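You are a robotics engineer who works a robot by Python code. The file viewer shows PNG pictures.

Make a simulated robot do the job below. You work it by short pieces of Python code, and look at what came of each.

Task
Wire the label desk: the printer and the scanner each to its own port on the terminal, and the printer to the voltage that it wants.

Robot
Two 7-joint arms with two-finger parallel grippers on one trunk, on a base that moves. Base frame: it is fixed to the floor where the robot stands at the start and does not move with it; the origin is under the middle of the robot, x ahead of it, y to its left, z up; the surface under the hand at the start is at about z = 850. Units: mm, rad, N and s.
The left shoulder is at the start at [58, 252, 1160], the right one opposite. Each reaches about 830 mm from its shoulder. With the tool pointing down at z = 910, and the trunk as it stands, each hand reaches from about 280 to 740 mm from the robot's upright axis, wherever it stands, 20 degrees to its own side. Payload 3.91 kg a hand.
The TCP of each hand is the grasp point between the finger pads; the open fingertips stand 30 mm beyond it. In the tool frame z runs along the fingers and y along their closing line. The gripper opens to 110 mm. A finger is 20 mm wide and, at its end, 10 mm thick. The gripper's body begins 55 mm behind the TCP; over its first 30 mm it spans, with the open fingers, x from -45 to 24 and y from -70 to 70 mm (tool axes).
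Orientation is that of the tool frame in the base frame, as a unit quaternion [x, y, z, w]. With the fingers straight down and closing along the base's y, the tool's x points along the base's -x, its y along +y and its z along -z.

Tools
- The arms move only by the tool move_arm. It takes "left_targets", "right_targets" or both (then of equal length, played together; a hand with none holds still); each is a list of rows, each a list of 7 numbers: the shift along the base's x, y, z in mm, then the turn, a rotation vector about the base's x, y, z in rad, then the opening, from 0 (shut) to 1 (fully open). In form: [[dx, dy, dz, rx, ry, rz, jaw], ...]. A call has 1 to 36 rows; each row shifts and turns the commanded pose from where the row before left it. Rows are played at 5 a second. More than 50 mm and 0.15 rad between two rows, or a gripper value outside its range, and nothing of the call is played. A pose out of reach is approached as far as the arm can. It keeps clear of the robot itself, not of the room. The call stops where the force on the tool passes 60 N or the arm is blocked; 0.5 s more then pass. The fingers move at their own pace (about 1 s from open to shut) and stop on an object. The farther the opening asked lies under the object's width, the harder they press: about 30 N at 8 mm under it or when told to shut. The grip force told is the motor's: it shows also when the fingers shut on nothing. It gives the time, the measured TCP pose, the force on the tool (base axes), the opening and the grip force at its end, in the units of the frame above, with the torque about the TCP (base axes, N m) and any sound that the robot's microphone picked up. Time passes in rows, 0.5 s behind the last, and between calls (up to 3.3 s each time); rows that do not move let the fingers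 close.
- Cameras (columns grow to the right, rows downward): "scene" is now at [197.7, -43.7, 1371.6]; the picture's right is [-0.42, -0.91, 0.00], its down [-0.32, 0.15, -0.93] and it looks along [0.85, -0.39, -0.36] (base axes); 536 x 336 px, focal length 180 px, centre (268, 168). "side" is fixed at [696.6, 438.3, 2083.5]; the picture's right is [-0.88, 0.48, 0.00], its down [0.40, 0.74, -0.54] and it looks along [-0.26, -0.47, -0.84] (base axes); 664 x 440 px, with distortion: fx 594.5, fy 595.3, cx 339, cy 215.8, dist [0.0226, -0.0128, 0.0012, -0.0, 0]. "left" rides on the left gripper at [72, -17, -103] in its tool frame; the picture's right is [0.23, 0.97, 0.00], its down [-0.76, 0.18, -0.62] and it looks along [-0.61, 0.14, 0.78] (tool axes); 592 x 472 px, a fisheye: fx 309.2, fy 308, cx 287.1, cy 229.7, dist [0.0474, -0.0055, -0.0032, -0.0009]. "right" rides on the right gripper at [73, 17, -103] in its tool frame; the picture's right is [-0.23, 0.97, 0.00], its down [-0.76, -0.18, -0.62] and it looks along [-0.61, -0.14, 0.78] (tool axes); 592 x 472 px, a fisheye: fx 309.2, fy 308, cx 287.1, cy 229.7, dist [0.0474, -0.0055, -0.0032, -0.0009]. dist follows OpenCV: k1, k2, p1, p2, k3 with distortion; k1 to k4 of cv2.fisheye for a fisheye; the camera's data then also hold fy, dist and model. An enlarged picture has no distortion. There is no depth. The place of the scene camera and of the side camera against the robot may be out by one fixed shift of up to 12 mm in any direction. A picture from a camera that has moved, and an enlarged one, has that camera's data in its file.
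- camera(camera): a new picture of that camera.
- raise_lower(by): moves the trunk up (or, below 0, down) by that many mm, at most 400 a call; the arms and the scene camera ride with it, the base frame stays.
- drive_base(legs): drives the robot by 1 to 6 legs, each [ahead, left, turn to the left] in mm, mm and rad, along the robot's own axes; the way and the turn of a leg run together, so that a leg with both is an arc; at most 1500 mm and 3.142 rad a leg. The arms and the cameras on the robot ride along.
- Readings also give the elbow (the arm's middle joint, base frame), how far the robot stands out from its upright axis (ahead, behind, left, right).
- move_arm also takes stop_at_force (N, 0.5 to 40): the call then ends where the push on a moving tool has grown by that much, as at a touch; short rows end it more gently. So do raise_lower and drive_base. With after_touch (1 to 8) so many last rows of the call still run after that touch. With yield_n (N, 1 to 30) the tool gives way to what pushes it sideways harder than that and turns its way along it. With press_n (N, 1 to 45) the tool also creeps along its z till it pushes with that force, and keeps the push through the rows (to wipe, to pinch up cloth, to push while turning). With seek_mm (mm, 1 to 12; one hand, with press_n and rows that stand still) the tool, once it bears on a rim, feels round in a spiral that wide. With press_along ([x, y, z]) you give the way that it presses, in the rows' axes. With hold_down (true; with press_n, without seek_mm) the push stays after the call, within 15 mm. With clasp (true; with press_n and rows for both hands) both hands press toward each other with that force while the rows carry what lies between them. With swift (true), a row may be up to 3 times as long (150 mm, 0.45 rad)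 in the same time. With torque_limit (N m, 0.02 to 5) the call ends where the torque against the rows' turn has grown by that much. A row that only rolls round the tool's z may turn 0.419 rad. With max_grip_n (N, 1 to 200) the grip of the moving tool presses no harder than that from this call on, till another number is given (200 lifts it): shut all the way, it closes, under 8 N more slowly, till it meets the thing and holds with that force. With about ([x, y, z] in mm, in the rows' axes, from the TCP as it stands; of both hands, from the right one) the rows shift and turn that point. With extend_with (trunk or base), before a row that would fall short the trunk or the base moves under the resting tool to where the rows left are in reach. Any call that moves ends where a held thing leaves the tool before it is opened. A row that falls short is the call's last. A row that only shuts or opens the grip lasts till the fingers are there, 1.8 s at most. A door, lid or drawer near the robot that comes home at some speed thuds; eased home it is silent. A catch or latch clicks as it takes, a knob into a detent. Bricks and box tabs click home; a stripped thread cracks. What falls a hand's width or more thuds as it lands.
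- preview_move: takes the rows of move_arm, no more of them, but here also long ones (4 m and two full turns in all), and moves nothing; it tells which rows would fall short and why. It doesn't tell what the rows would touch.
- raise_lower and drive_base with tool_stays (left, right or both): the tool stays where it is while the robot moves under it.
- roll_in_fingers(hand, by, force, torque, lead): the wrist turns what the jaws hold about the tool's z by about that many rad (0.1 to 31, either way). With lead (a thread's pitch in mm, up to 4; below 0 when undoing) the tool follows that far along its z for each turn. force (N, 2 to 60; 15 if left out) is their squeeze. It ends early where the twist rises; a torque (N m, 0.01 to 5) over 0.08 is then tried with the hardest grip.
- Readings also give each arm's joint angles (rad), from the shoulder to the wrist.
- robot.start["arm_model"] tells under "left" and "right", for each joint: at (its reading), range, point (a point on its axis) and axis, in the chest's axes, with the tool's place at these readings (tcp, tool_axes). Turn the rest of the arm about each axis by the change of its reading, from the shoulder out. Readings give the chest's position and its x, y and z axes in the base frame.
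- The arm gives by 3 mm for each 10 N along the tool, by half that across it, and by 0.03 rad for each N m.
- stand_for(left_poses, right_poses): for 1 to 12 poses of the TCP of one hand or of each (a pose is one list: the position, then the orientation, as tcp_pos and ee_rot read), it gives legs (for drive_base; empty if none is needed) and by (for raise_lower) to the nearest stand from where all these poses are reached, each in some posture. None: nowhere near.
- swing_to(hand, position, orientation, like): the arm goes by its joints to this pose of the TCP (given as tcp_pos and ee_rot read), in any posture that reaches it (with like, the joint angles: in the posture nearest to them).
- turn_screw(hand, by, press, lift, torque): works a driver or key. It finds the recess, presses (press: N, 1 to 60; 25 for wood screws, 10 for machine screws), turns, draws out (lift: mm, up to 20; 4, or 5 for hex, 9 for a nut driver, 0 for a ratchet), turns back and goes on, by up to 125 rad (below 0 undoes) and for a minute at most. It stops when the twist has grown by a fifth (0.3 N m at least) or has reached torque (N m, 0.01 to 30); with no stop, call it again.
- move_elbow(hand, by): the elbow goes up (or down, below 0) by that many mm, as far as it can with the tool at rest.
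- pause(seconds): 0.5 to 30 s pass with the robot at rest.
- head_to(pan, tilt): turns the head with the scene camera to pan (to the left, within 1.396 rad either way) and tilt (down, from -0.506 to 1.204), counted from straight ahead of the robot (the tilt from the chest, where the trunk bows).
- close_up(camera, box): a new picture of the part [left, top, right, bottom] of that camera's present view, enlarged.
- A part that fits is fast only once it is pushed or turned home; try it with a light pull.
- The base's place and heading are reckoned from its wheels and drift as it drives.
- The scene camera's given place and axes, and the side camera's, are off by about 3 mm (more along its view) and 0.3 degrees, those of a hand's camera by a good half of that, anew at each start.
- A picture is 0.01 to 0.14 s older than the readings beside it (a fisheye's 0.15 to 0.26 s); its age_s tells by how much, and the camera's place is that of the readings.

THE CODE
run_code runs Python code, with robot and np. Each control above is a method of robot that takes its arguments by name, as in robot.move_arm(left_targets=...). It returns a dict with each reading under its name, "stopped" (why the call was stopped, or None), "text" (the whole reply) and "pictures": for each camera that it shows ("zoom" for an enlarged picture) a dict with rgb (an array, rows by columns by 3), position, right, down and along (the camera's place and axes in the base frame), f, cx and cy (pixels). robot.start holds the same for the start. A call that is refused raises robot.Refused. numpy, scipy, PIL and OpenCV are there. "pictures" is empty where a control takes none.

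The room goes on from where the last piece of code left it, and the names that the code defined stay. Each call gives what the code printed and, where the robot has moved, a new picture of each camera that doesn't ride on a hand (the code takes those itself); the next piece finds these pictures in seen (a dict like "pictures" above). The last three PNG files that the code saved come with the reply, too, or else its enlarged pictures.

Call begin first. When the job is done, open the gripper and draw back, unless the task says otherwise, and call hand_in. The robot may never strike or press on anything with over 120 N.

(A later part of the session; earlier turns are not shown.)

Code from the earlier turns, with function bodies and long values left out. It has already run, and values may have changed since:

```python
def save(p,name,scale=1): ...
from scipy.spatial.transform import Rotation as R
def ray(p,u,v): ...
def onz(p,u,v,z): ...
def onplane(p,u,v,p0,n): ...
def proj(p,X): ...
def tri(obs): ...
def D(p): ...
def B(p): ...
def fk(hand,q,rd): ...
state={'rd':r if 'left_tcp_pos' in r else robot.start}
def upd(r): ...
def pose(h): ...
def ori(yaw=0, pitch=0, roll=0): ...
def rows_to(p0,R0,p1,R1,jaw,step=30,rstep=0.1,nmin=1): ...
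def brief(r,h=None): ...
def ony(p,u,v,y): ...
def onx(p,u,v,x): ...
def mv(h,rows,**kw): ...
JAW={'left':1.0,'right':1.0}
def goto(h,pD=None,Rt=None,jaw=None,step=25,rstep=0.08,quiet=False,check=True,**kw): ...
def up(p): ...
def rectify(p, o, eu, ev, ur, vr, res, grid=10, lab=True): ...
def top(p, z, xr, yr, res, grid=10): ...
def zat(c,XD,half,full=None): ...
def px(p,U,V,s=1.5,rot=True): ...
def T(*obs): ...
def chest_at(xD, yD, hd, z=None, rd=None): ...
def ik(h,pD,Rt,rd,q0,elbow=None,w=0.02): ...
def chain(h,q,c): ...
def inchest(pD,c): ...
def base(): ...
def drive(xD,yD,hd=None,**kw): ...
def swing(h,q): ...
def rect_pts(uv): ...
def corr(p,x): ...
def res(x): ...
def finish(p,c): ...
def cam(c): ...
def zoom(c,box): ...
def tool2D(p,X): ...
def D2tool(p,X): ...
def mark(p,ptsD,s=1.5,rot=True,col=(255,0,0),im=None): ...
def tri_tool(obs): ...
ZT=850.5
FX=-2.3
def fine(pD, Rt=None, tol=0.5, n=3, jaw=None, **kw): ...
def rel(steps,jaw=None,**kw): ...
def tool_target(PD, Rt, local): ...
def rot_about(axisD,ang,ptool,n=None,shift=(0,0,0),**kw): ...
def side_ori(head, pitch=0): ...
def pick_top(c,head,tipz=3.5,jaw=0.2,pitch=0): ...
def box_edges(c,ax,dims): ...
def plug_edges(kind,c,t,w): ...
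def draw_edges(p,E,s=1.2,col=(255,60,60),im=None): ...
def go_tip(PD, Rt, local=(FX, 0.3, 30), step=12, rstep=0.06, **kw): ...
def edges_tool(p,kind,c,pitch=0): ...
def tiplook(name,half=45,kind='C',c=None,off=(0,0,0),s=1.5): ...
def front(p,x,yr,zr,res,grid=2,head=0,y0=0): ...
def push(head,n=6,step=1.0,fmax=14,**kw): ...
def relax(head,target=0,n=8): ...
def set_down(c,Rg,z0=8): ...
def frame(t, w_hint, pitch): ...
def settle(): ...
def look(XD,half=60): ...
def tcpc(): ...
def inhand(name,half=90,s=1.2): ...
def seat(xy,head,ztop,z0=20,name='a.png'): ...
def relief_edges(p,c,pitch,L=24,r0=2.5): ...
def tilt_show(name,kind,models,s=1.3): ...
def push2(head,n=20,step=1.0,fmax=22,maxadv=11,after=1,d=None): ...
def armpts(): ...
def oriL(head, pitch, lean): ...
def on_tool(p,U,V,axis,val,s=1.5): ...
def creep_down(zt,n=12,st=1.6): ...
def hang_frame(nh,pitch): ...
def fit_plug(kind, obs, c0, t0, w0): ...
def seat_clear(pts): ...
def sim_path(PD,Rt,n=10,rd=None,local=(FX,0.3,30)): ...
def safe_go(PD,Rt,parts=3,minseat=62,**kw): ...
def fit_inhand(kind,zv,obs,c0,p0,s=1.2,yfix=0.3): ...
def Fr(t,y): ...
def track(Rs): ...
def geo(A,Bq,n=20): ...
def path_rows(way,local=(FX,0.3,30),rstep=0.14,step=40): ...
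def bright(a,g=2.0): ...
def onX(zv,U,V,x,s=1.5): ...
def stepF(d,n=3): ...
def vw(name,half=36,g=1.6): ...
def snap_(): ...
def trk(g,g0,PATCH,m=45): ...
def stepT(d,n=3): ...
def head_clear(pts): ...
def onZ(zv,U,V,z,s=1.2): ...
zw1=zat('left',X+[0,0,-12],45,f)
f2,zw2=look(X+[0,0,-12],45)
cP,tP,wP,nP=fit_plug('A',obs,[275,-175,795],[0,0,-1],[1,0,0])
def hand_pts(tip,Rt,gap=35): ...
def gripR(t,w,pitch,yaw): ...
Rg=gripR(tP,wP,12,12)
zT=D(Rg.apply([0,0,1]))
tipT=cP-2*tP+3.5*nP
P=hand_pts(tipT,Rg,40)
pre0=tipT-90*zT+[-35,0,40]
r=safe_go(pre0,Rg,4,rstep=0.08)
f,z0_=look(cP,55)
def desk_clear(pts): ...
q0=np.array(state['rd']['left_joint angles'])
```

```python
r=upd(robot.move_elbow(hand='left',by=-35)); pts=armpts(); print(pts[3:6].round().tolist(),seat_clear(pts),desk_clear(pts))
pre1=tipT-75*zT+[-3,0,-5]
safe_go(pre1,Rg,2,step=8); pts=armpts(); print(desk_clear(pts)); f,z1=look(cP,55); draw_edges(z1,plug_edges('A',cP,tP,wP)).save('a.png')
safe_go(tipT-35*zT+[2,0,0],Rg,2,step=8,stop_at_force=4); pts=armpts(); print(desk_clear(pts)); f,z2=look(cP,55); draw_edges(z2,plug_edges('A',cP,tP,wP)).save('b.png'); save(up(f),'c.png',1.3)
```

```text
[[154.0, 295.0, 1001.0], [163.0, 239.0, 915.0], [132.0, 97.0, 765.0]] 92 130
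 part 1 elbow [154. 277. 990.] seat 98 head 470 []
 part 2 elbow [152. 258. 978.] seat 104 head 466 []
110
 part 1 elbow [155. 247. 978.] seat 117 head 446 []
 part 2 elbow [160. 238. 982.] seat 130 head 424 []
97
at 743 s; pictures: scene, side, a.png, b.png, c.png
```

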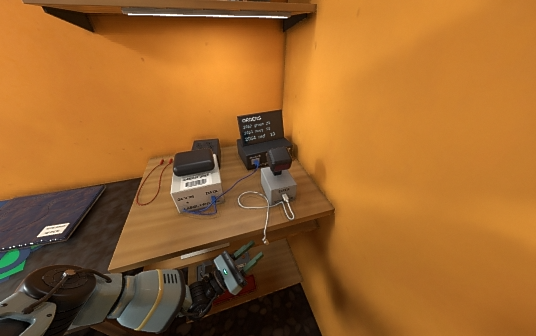

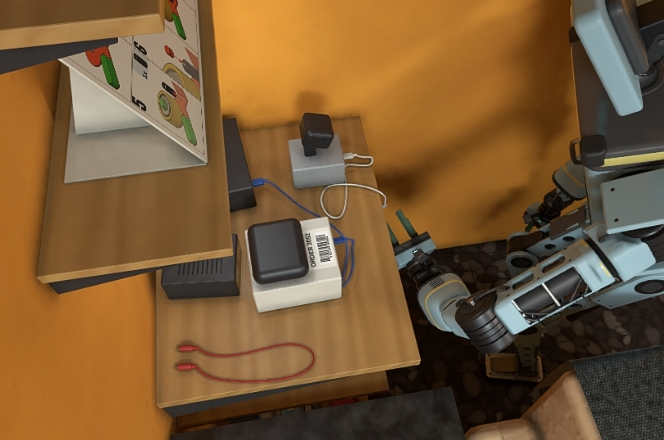

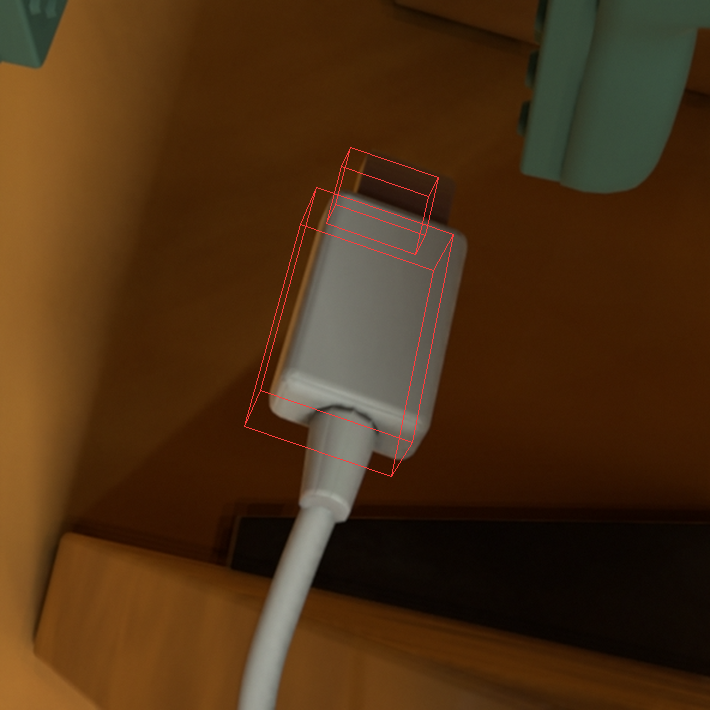

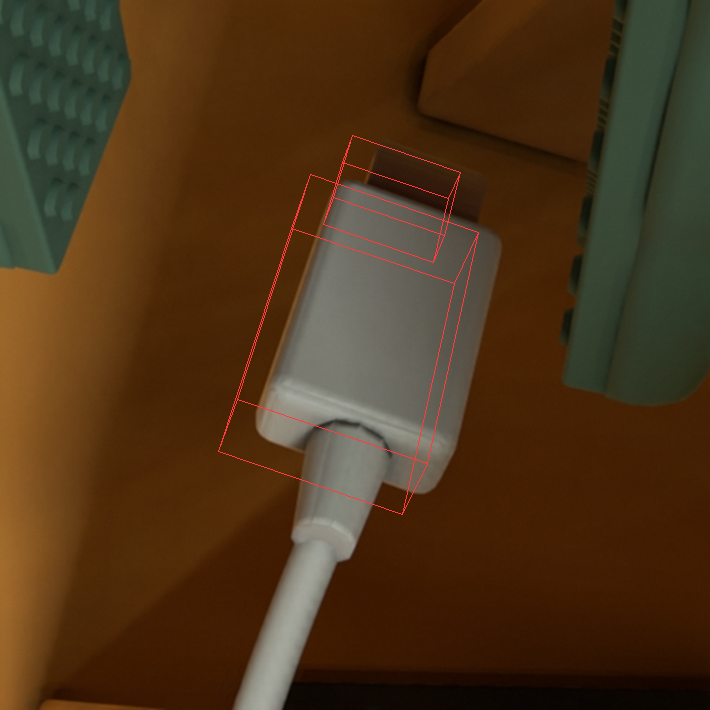

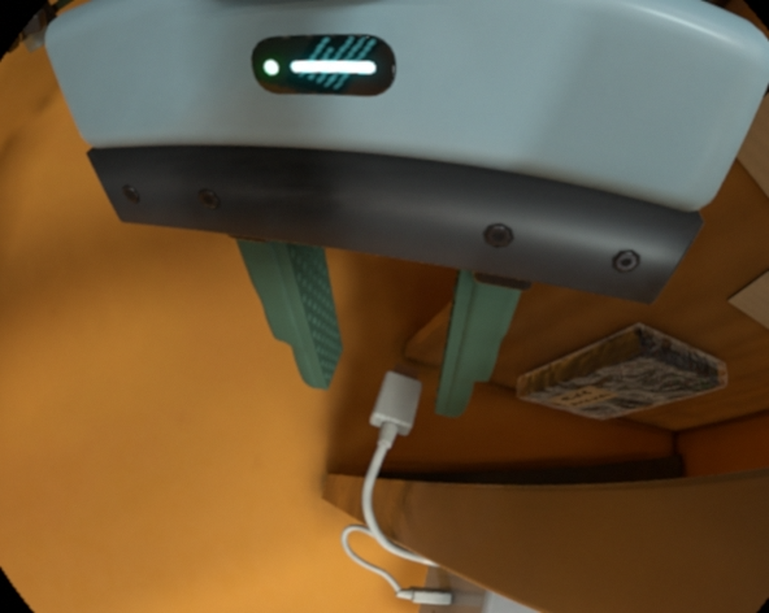

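```python
obs=[(z1,291,376,(-1,-1,-1)),(z1,427,420,(-1,1,-1)),(z1,336,194,(1,-1,-1)),(z1,464,237,(1,1,-1)),(z1,272,412,(-1,-1,1)),(z1,405,457,(-1,1,1)),(z1,325,506,'relief'),
 (z2,282,381,(-1,-1,-1)),(z2,452,443,(-1,1,-1)),(z2,342,184,(1,-1,-1)),(z2,499,238,(1,1,-1)),(z2,260,431,(-1,-1,1)),(z2,428,491,(-1,1,1)),(z2,323,541,'relief'),
 (z0_,346,471,'relief'),(z0_,427,405,(-1,1,-1)),(z0_,405,441,(-1,1,1))]
cP2,tP2,wP2,nP2=fit_plug('A',obs,cP,tP,wP)
Rg=gripR(tP2,wP2,10,8); zT=D(Rg.apply([0,0,1])); tipT=cP2-2*tP2+4.5*nP2
P=hand_pts(tipT,Rg,40); print(zT,P[P[:,0]>275].round().tolist())
safe_go(tipT-14*zT,Rg,1,step=5,stop_at_force=3); pts=armpts(); print(desk_clear(pts))
f,z3=look(cP2,55); draw_edges(z3,plug_edges('A',cP2,tP2,wP2)).save('a.png'); save(up(f),'c.png',1.3); print(D2tool(f,cP2))
```

```text
rms 0.67 c [ 279.01 -180.26  788.59] t [ 0.19 -0.45 -0.87] w [0.98 0.19 0.11] n [ 0.11 -0.87  0.48]
[ 0.28 -0.9   0.33] [[309.0, -177.0, 785.0], [294.0, -112.0, 762.0], [306.0, -171.0, 804.0], [291.0, -106.0, 781.0], [313.0, -93.0, 753.0], [308.0, -83.0, 786.0], [318.0, -91.0, 724.0], [308.0, -59.0, 712.0], [308.0, -70.0, 789.0], [299.0, -39.0, 778.0]]
 part 1 elbow [155. 201. 967.] seat 148 head 413 []
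83
[-4.83 -1.06 40.96]
at 745 s; pictures: scene, side, a.png, c.png
```

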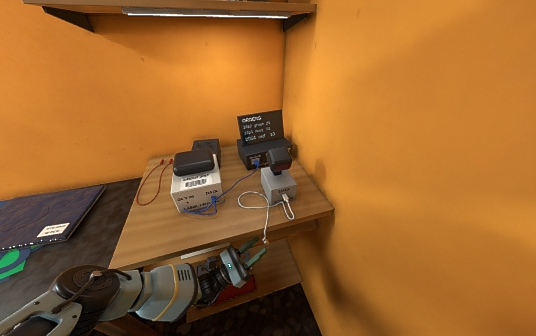

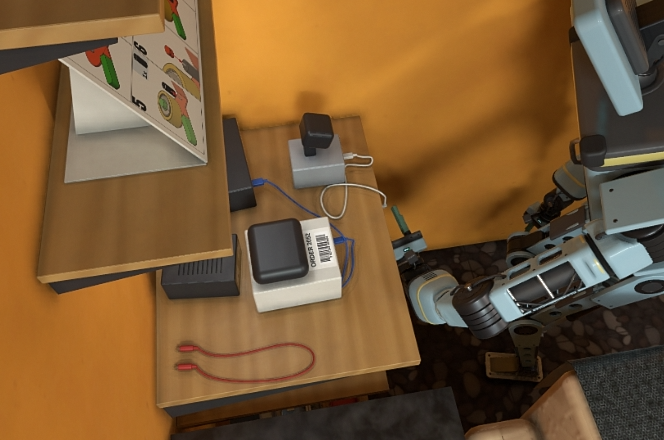

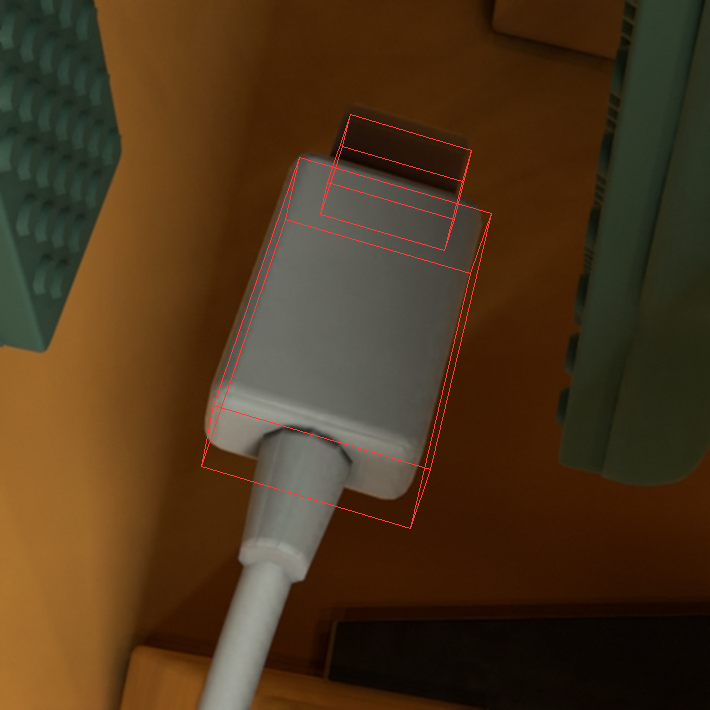

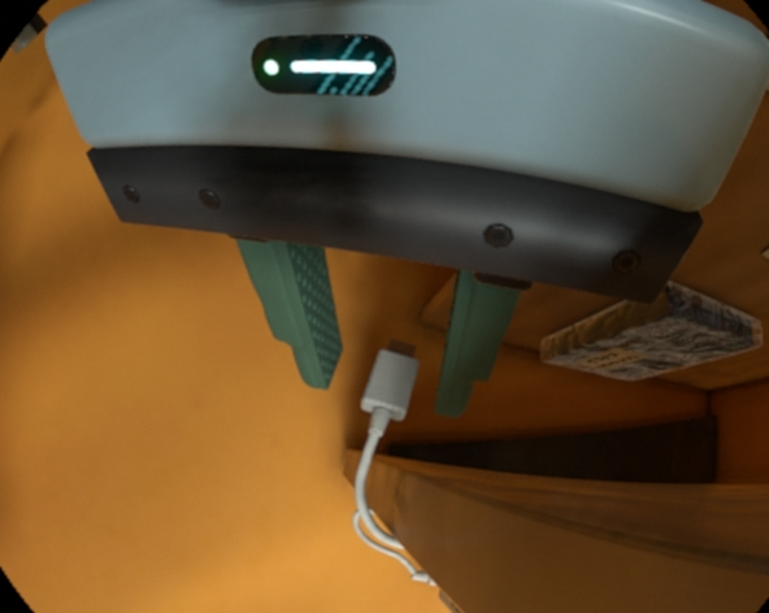

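```python
xT=D(Rg.apply([1,0,0])); yT=D(Rg.apply([0,1,0]))
d=15.5*zT-1.0*xT-0.6*yT
r=rel([list(d/6)]*6,stop_at_force=3); brief(r,'left')
f,z3=look(cP2,55); draw_edges(z3,plug_edges('A',cP2,tP2,wP2)).save('a.png'); print(D2tool(f,cP2))
if not r['stopped']:
    r=rel([[0,0,0]],jaw=0.22); r=rel([[0,0,0]],jaw=0.0); r=rel([[0,0,0]]*2); brief(r,'left')
    f,zh=inhand('b.png',60); save(up(f),'c.png',1.3)
```

```text
left tcpD [ 270.39 -156.56  784.6 ] F_D [-0.47 -0.48 -0.3 ] gap 39.0 gf 0.0 elbowD [155.31 189.74 968.  ] q [1.328, 0.34, -2.105, 1.082, -1.838, -1.225, -0.113]
  | left joints allow a turn about the tool's z of: [2.967, -3.142]
  | stops so far: 2
[-4.59 -0.01 26.51]
left tcpD [ 270.39 -156.56  784.7 ] F_D [-0.23  1.29 -0.4 ] gap 16.6 gf 30.0 elbowD [155.31 189.74 968.  ] q [1.328, 0.342, -2.105, 1.082, -1.838, -1.223, -0.115]
  | left joints allow a turn about the tool's z of: [2.967, -3.142]
  | stops so far: 2
at 749 s; pictures: scene, side, a.png, b.png, c.png
```

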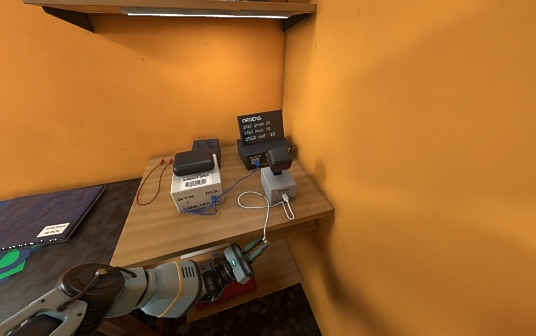

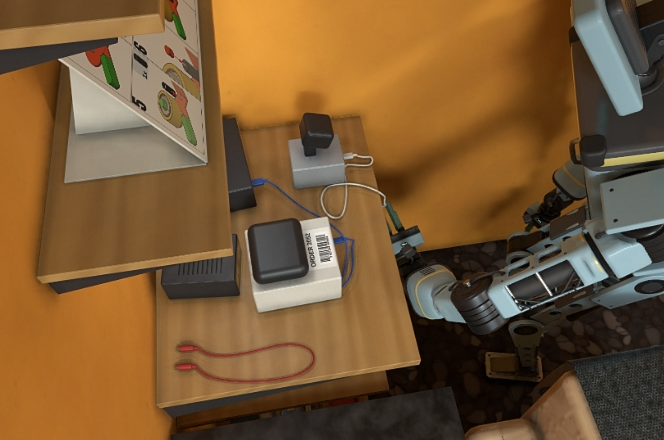

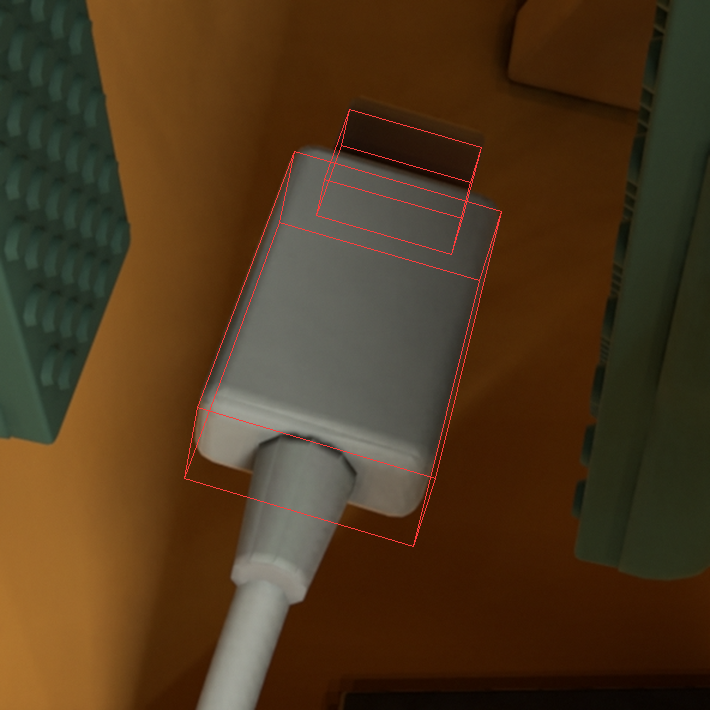

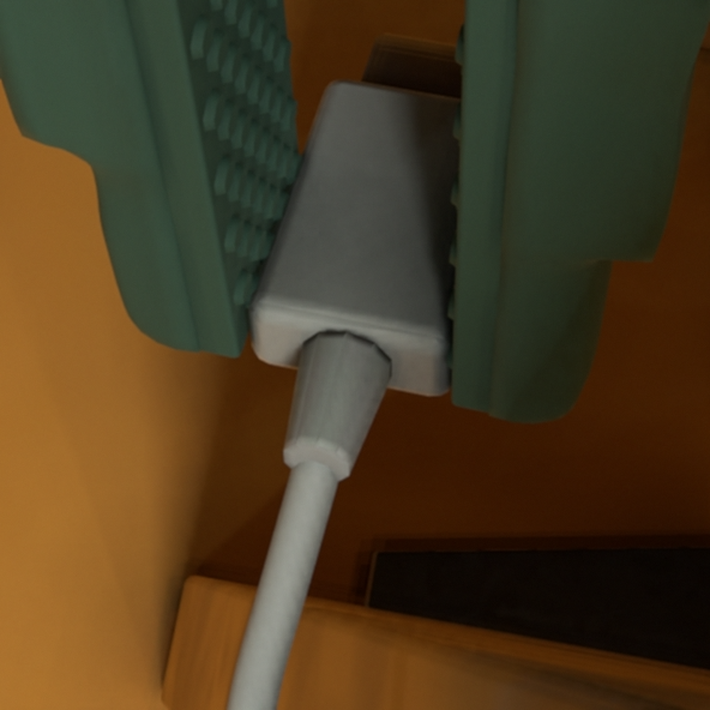

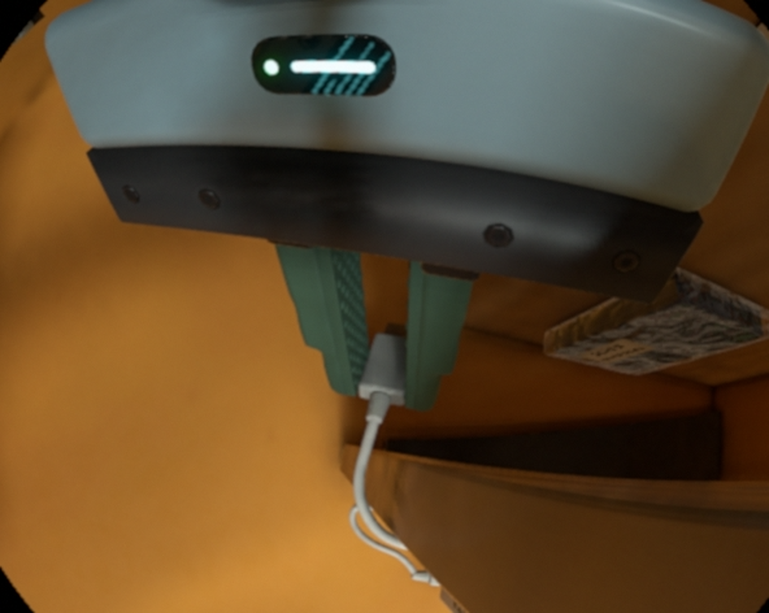

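```python
xh=fit_inhand('A',zh,[(257,302,(-1,-1,-1)),(256,357,(-1,-1,1)),(445,337,(-1,1,-1)),(443,392,(-1,1,1)),(333,85,(1,-1,-1)),(317,459,'relief')],[-5.7,0.3,27],10)
draw_edges(zh,edges_tool(zh,'A',xh[:3],xh[3])+relief_edges(zh,xh[:3],xh[3])).save('a.png')
p,Rc=pose('left'); tip0=D(p+Rc.apply([FX,0.3,30])); print(tip0)
safe_go(tip0+[-55,0,0],Rg,2,step=7,stop_at_force=5)
safe_go([225,-180,890],Rg,2,step=10); print(armpts().round())
way=[([235,-180,900],ori(160,-50)),([260,-175,905],ori(220,-10)),([300,-160,915],ori(290,0)),([370,-150,930],ori(360,0))]
rows=path_rows(way,rstep=0.2); print(len(rows),robot.preview_move(left_targets=rows)['text'])
```

```text
rms 0.31 [-7.84  0.5  31.17  8.49]
[ 278.76 -184.47  792.2 ]
 part 1 elbow [155. 201. 968.] seat 149 head 411 []
 part 2 elbow [149. 208. 962.] seat 139 head 426 []
 part 1 elbow [167. 233. 991.] seat 146 head 400 []
 part 2 elbow [ 180.  255. 1020.] seat 158 head 378 []
[[-126.  111. 1174.]
 [-107.  178. 1174.]
 [ -21.  208. 1133.]
 [ 180.  255. 1020.]
 [ 191.  184.  947.]
 [ 162.   20.  821.]
 [ 178.  -30.  839.]]
28 every row is in reach
at 755 s; pictures: scene, side, a.png
```

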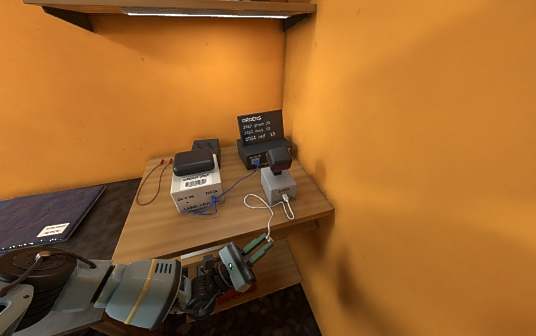

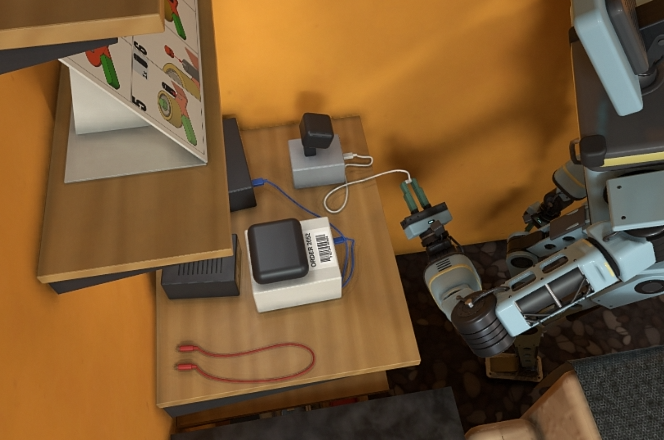

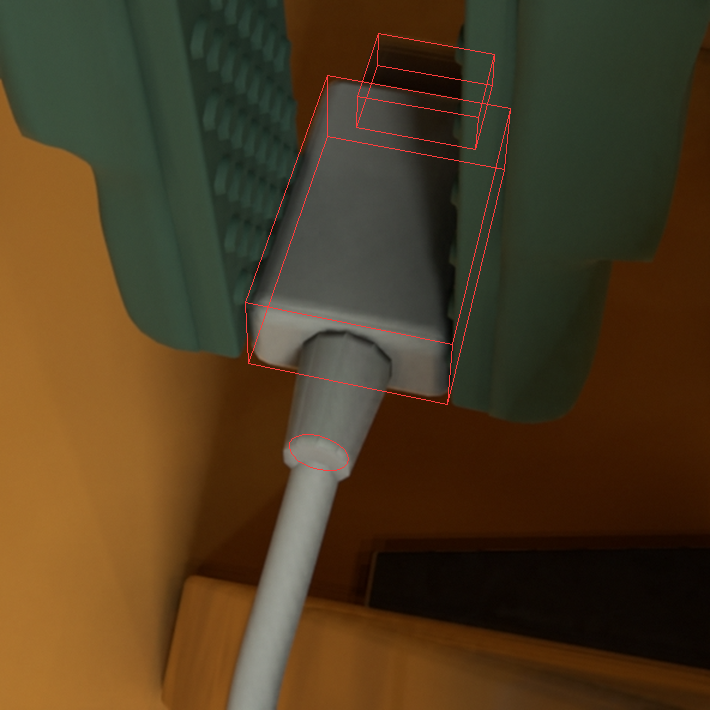

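```python
way=[([235,-180,900],ori(160,-50)),([255,-175,905],ori(220,-10)),([275,-160,905],ori(290,0)),([302,-135,895],ori(360,0))]
for PD,Rt in way:
    r=safe_go(PD,Rt,2,rstep=0.09); print(r['left_joint angles'],D(r['left_wrist_force']),desk_clear(armpts()))
f=cam('left'); save(up(f),'a.png',1.3)
```

```text
part 1 elbow [ 186.  254. 1031.] seat 184 head 376 []
 part 2 elbow [ 202.  161. 1047.] seat 247 head 326 []
[1.581, 0.298, -1.637, 2.082, 0.284, -1.7, -1.499] [-0.09 -0.35 -0.6 ] 212
 part 1 elbow [ 198.  121. 1050.] seat 271 head 262 []
 part 2 elbow [ 212.  109. 1101.] seat 313 head 179 []
[1.745, 0.157, -1.431, 1.518, 1.213, -1.773, -0.843] [-0.32 -0.    0.4 ] 256
 part 1 elbow [ 211.  121. 1088.] seat 298 head 162 []
 part 2 elbow [ 207.  137. 1067.] seat 275 head 155 []
[1.611, 0.23, -1.222, 1.497, 1.192, -1.792, 0.222] [ 0.16 -0.47 -0.5 ] 228
 part 1 elbow [ 208.  147. 1065.] seat 269 head 149 []
 part 2 elbow [ 205.  152. 1055.] seat 258 head 147 []
[1.569, 0.272, -1.157, 1.468, 1.147, -1.806, 1.34] [-0.13  0.06 -0.3 ] 216
at 770 s; pictures: scene, side, a.png
```

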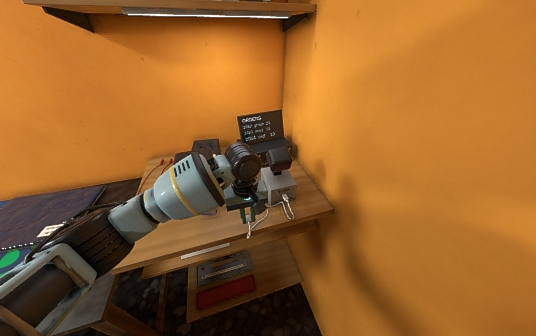

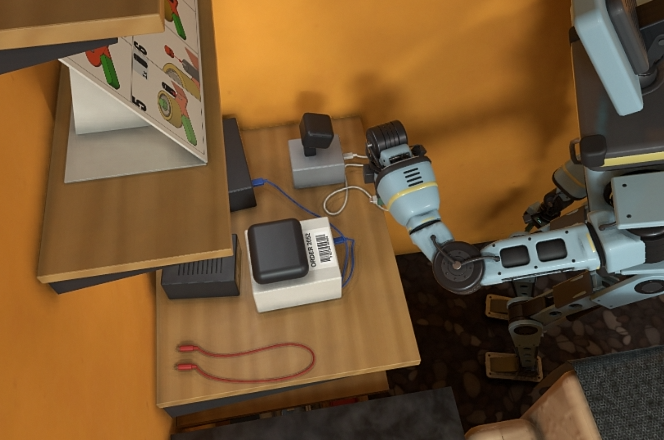

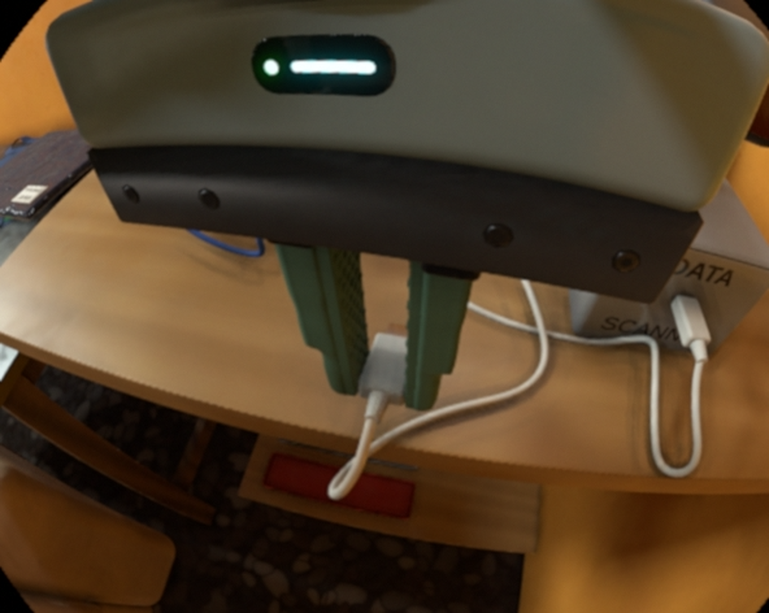

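```python
safe_go([303,-105,870],ori(0,0),1,step=8); f,z=inhand('a.png',90); print(tool2D(f,[FX,0.3,30]))
save(top(z,ZT,(260,350),(-160,-60),0.15,10),'b.png')
```

```text
part 1 elbow [ 200.  181. 1039.] seat 228 head 159 []
[ 301.86 -105.66  868.5 ]
at 772 s; pictures: scene, side, a.png, b.png
```

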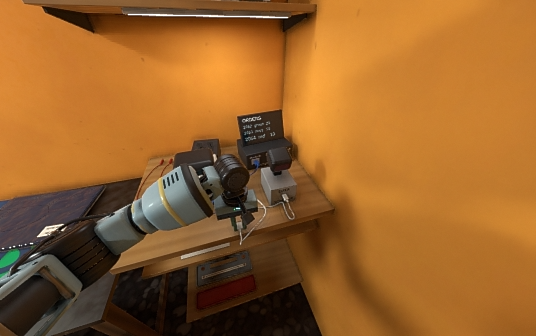

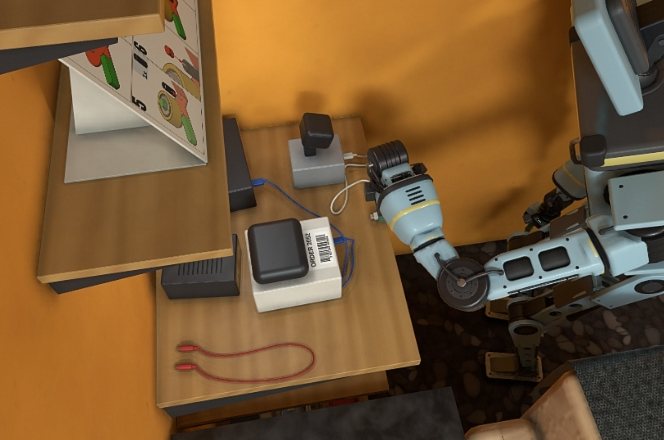

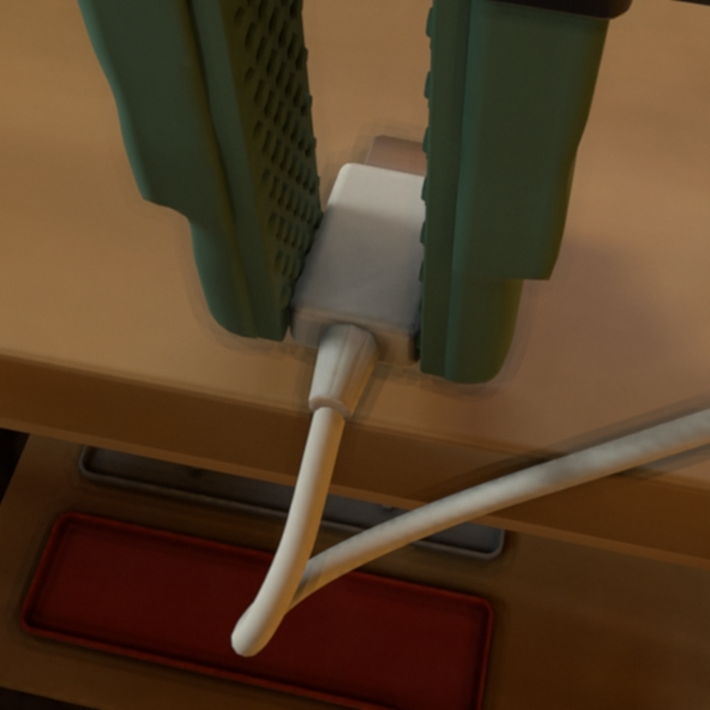

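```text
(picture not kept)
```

```python
e1,e2=onZ(z,20,357,ZT),onZ(z,560,450,ZT); print(e1,e2)
xe=(e1[0]+e2[0])/2
seat((xe+13,-105),0,ZT,z0=14,name='a.png')
f,zh=inhand('b.png',60); brief(state['rd'],'left')
```

```text
[289.41 -54.12 850.5 ] [ 292.24 -135.57  850.5 ]
touch [ 302.4  -106.87  857.19]
[ 301.44 -105.47  855.79] [-0.32 -0.    1.9 ] 17.6 5.4
[ 301.87 -105.94  852.71] [-0.5 -0.7  6. ] 17.6 5.5
[ 301.59 -106.82  851.04] [0.79 0.48 5.2 ] 17.8 5.7
left tcpD [ 300.52 -105.33  885.5 ] F_D [ 1.04  0.36 -0.5 ] gap 16.8 gf 30.0 elbowD [ 193.23  182.43 1033.7 ] q [1.487, 0.353, -1.168, 1.52, 1.098, -1.749, 1.314]
  | stops so far: 2
at 784 s; pictures: scene, side, a.png, b.png
```

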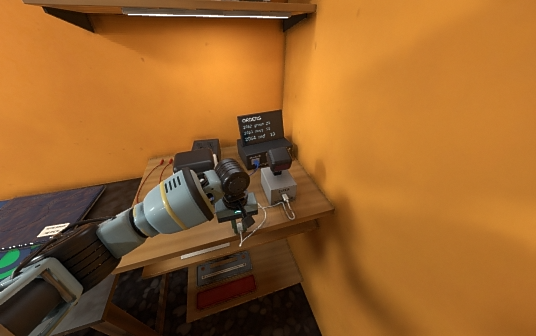

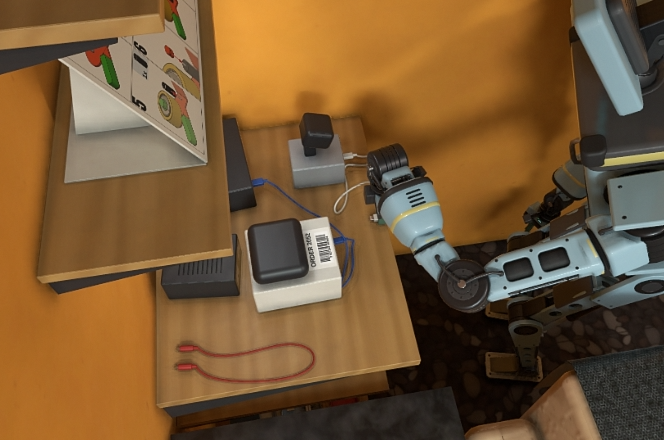

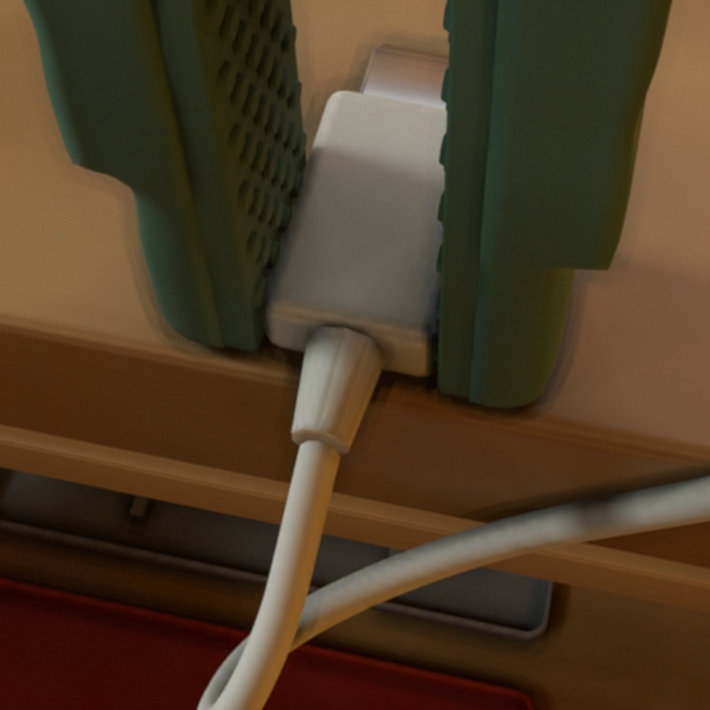

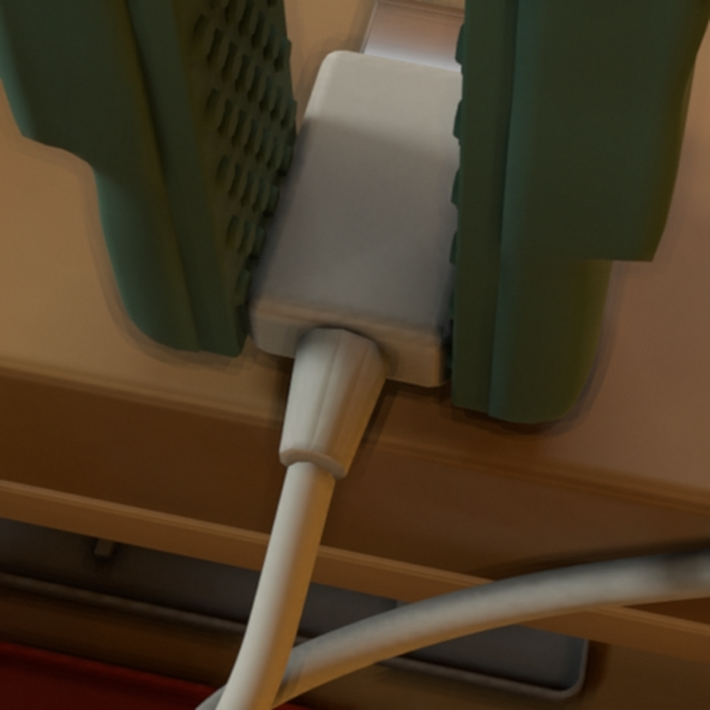

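```python
xh=fit_inhand('A',zh,[(255,304,(-1,-1,-1)),(254,349,(-1,-1,1)),(443,339,(-1,1,-1)),(440,386,(-1,1,1)),(329,53,(1,-1,-1)),(313,463,'relief')],[-5.7,0.3,26],0)
ims=[np.array(draw_edges(zh,edges_tool(zh,'A',c_,pt)+relief_edges(zh,c_,pt)))[:,150:560] for c_,pt in ((xh[:3],xh[3]),([-6.0,0.6,25.6],0),([-6.3,0.6,26],2))]
save(np.hstack(ims),'a.png')
```

```text
rms 0.35 [-7.27  0.48 27.13  0.11]
at 784 s; pictures: a.png
```

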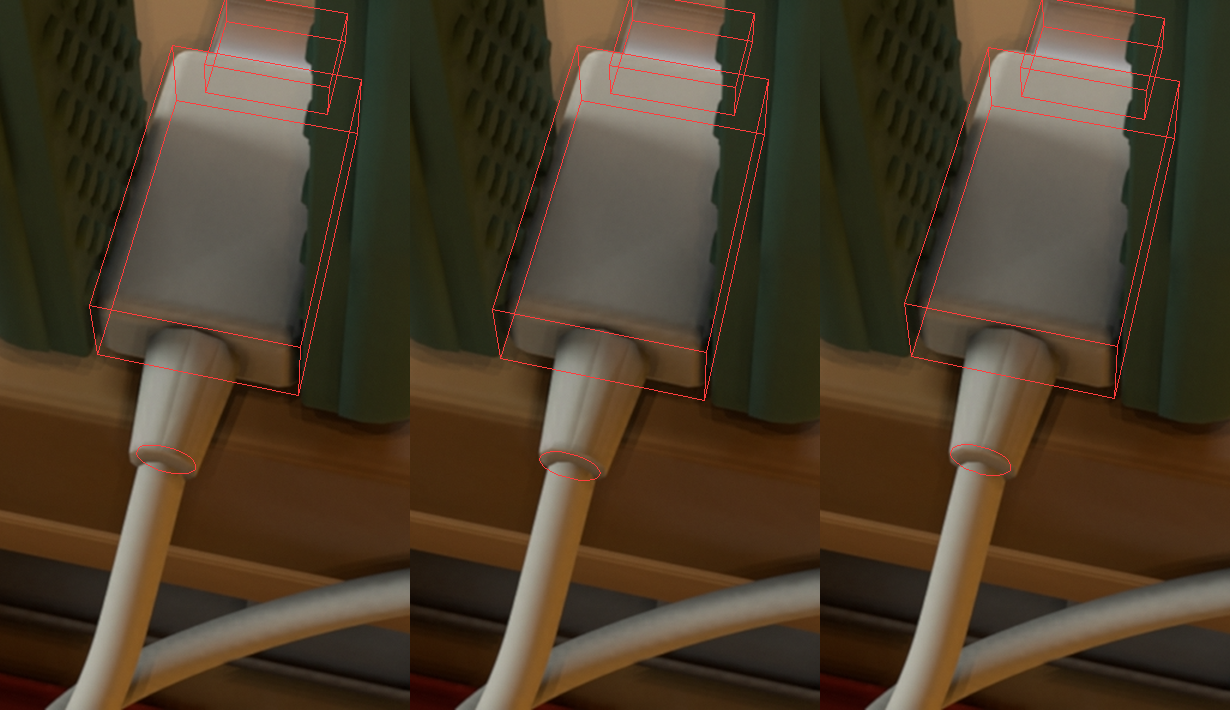

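```python
cA_=np.array([-6.4,0.5,25.8]); TIP=cA_+[-23,0,0]
safe_go([310,-120,930],ori(0,0),1,step=10)
safe_go([350,-145,975],ori(0,0),1,step=10)
r=drive(-100,-48,-28,tool_stays='left')
assert not r['stopped'] and 'cut short' not in r['text']
safe_go([470,-160,975],ori(0,0),2,step=12)
s=cam('side'); zs=zat('side',[400,-180,880],100,s); save(zs,'a.png',1.3); f=cam('left'); save(up(f),'b.png',1.3); brief(state['rd'],'left')
```

```text
part 1 elbow [ 218.  168. 1093.] seat 282 head 168 []
 part 1 elbow [ 221.  129. 1127.] seat 321 head 173 []
base [-102.   -44.   -27.9] stands [487.0, 280.0, 470.0, 338.0]
left tcpD [ 344.22 -144.07 1005.  ] F_D [ 0.13 -0.06  0.6 ] gap 16.8 gf 30.3 elbowD [ 388.13  143.24 1088.9 ] q [1.649, 0.534, -1.122, 1.957, 1.407, -1.927, 1.812]
right tcpD [-197.13 -263.03  362.7 ] F_D [-0.6   0.22  0.3 ] gap 21.5 gf 0.0 elbowD [-267.9  -262.85  855.  ] q [0.012, 0.065, -0.22, 0.599, -2.143, 0.026, -1.543]
  | stops so far: 2
 part 1 elbow [ 396.  152. 1138.] seat 336 head 166 []
 part 2 elbow [ 397.  136. 1142.] seat 339 head 162 []
left tcpD [ 467.41 -160.87 1004.  ] F_D [ 0.03 -0.09 -0.2 ] gap 16.8 gf 30.1 elbowD [ 396.52  133.22 1140.1 ] q [1.841, 0.527, -1.307, 1.497, 1.44, -1.756, 1.433]
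  | left joints allow a turn about the tool's z of: [4.363, -1.571]
  | stops so far: 2
at 794 s; pictures: scene, side, a.png, b.png
```

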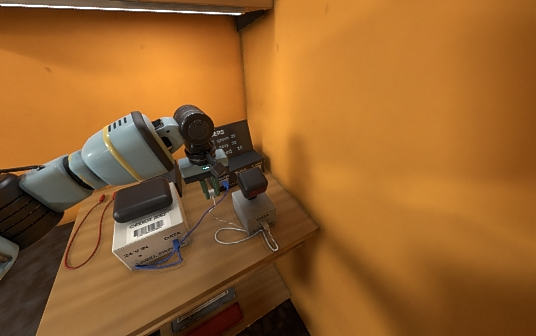

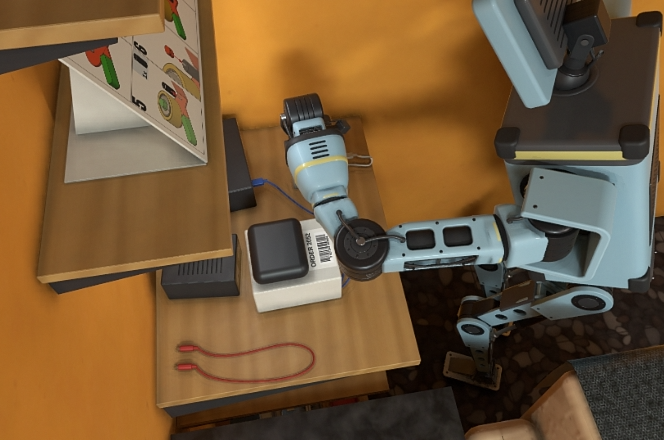

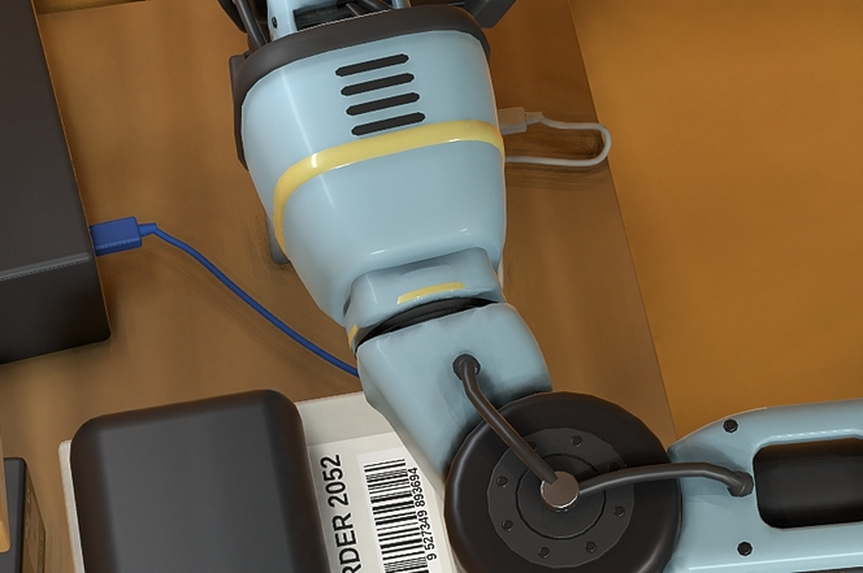

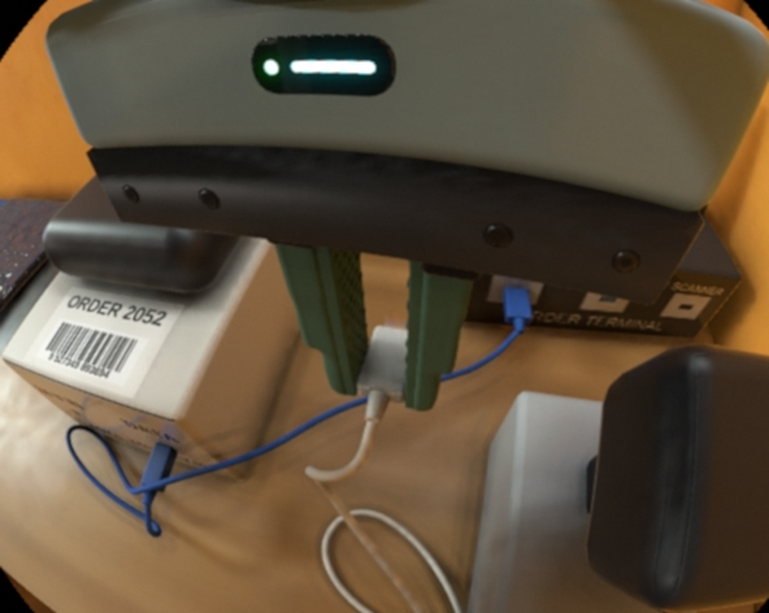

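```python
r=drive(23,-38,-42,tool_stays='left')
assert not r['stopped'] and 'cut short' not in r['text']
r=safe_go([555,-190,975],ori(0,0),2,step=10); print(D(r['left_wrist_force']))
r=safe_go([565,-280,975],ori(3,0),2,step=10); print(D(r['left_wrist_force']))
sc=cam('scene'); zs=zat('scene',[440,-230,880],70,sc); save(zs,'a.png',1.6); f=cam('left'); save(up(f),'b.png',1.3); brief(state['rd'],'left')
```

```text
base [ 18.6 -41.1 -42.1] stands [466.0, 280.0, 558.0, 337.0]
left tcpD [ 464.3  -159.82 1004.6 ] F_D [0.66 0.86 0.6 ] gap 16.8 gf 30.4 elbowD [ 560.1  123.8 1129.5] q [1.758, 0.86, -1.244, 2.142, 1.541, -1.782, 1.993]
right tcpD [-124.14 -228.    362.5 ] F_D [0.5  0.38 0.2 ] gap 21.5 gf 0.1 elbowD [-195.86 -209.01  855.7 ] q [0.003, 0.056, -0.185, 0.613, -2.164, 0.04, -1.557]
  | stops so far: 2
 part 1 elbow [ 560.  123. 1132.] seat 402 head 159 []
 part 2 elbow [ 561.  113. 1133.] seat 404 head 169 []
[0.73 0.04 0.  ]
 part 1 elbow [ 558.   67. 1132.] seat 410 head 163 []
 part 2 elbow [ 550.   25. 1138.] seat 417 head 160 []
[0.38 0.13 0.5 ]
left tcpD [ 563.23 -278.05 1005.6 ] F_D [0.38 0.13 0.5 ] gap 16.8 gf 30.3 elbowD [ 547.35   23.04 1139.8 ] q [1.829, 0.559, -1.281, 1.484, 1.422, -1.766, 1.677]
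  | left joints allow a turn about the tool's z of: [4.538, -1.396]
  | stops so far: 2
at 803 s; pictures: scene, side, a.png, b.png
```

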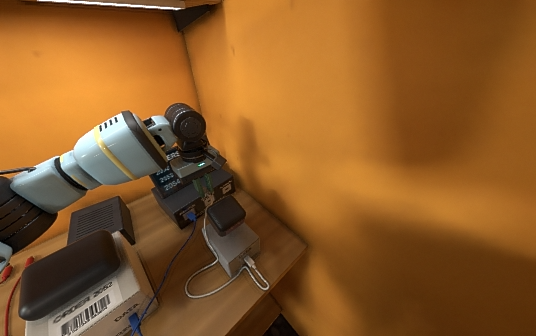

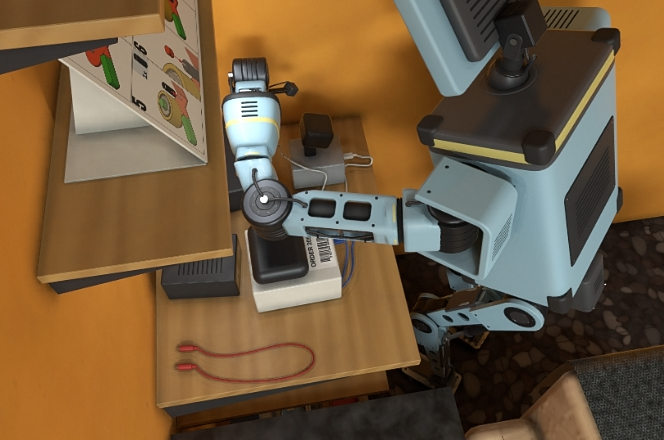

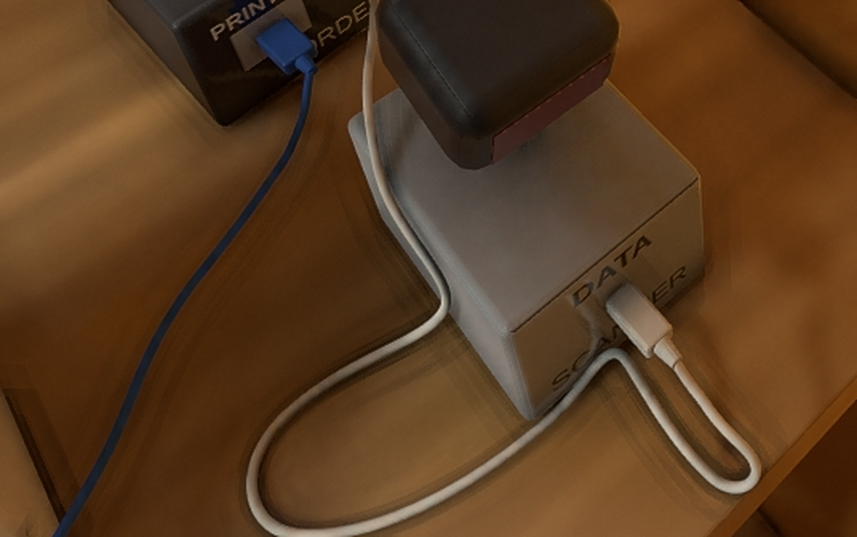

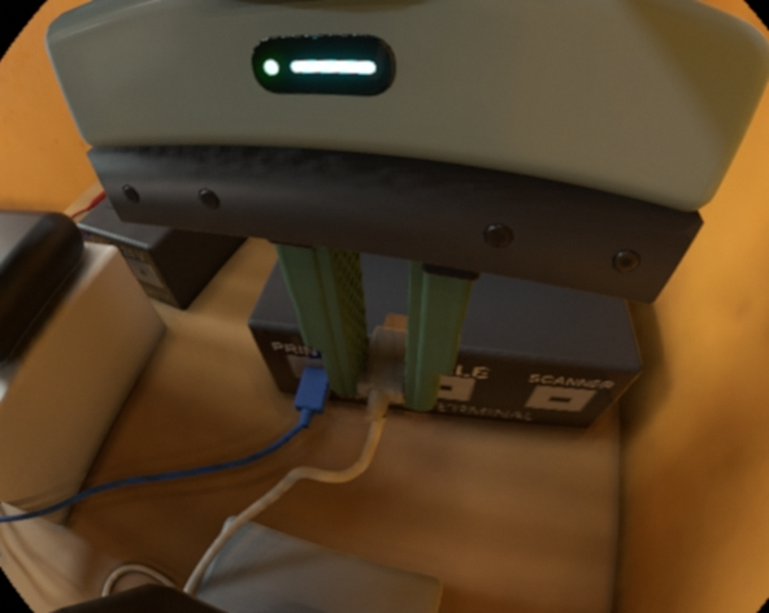

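```python
PT=np.array([618,-379,895.7])
f1,zp1=look(PT,45); save(bright(up(zp1),1.4),'a.png',1.2)
r=safe_go([565,-350,965],ori(6.5,0),2,step=10); 
r=safe_go([565,-356,915],ori(6.5,0),2,step=8,stop_at_force=4); brief(r,'left')
f2,zp2=look(PT,50); save(bright(up(zp2),1.4),'b.png',1.2); save(up(f2),'c.png',1.3); print(armpts().round())
```

```text
part 1 elbow [ 538.  -13. 1139.] seat 422 head 150 []
 part 2 elbow [ 522.  -47. 1141.] seat 426 head 140 []
 part 1 elbow [ 518.  -51. 1128.] seat 424 head 123 []
 part 2 elbow [ 515.  -53. 1120.] seat 422 head 109 []
left tcpD [ 562.13 -356.33  946.3 ] F_D [-1.52  0.43  0.3 ] gap 16.8 gf 29.9 elbowD [ 513.76  -53.89 1120.4 ] q [1.792, 0.3, -1.347, 1.101, 1.342, -1.646, 1.627]
  | left joints allow a turn about the tool's z of: [4.538, -1.396]
  | stops so far: 2
[[ 181.   58. 1172.]
 [ 228.  110. 1172.]
 [ 318.   69. 1155.]
 [ 515.  -53. 1120.]
 [ 550. -150. 1120.]
 [ 563. -358. 1135.]
 [ 563. -358. 1080.]]
at 810 s; pictures: scene, side, a.png, b.png, c.png
```

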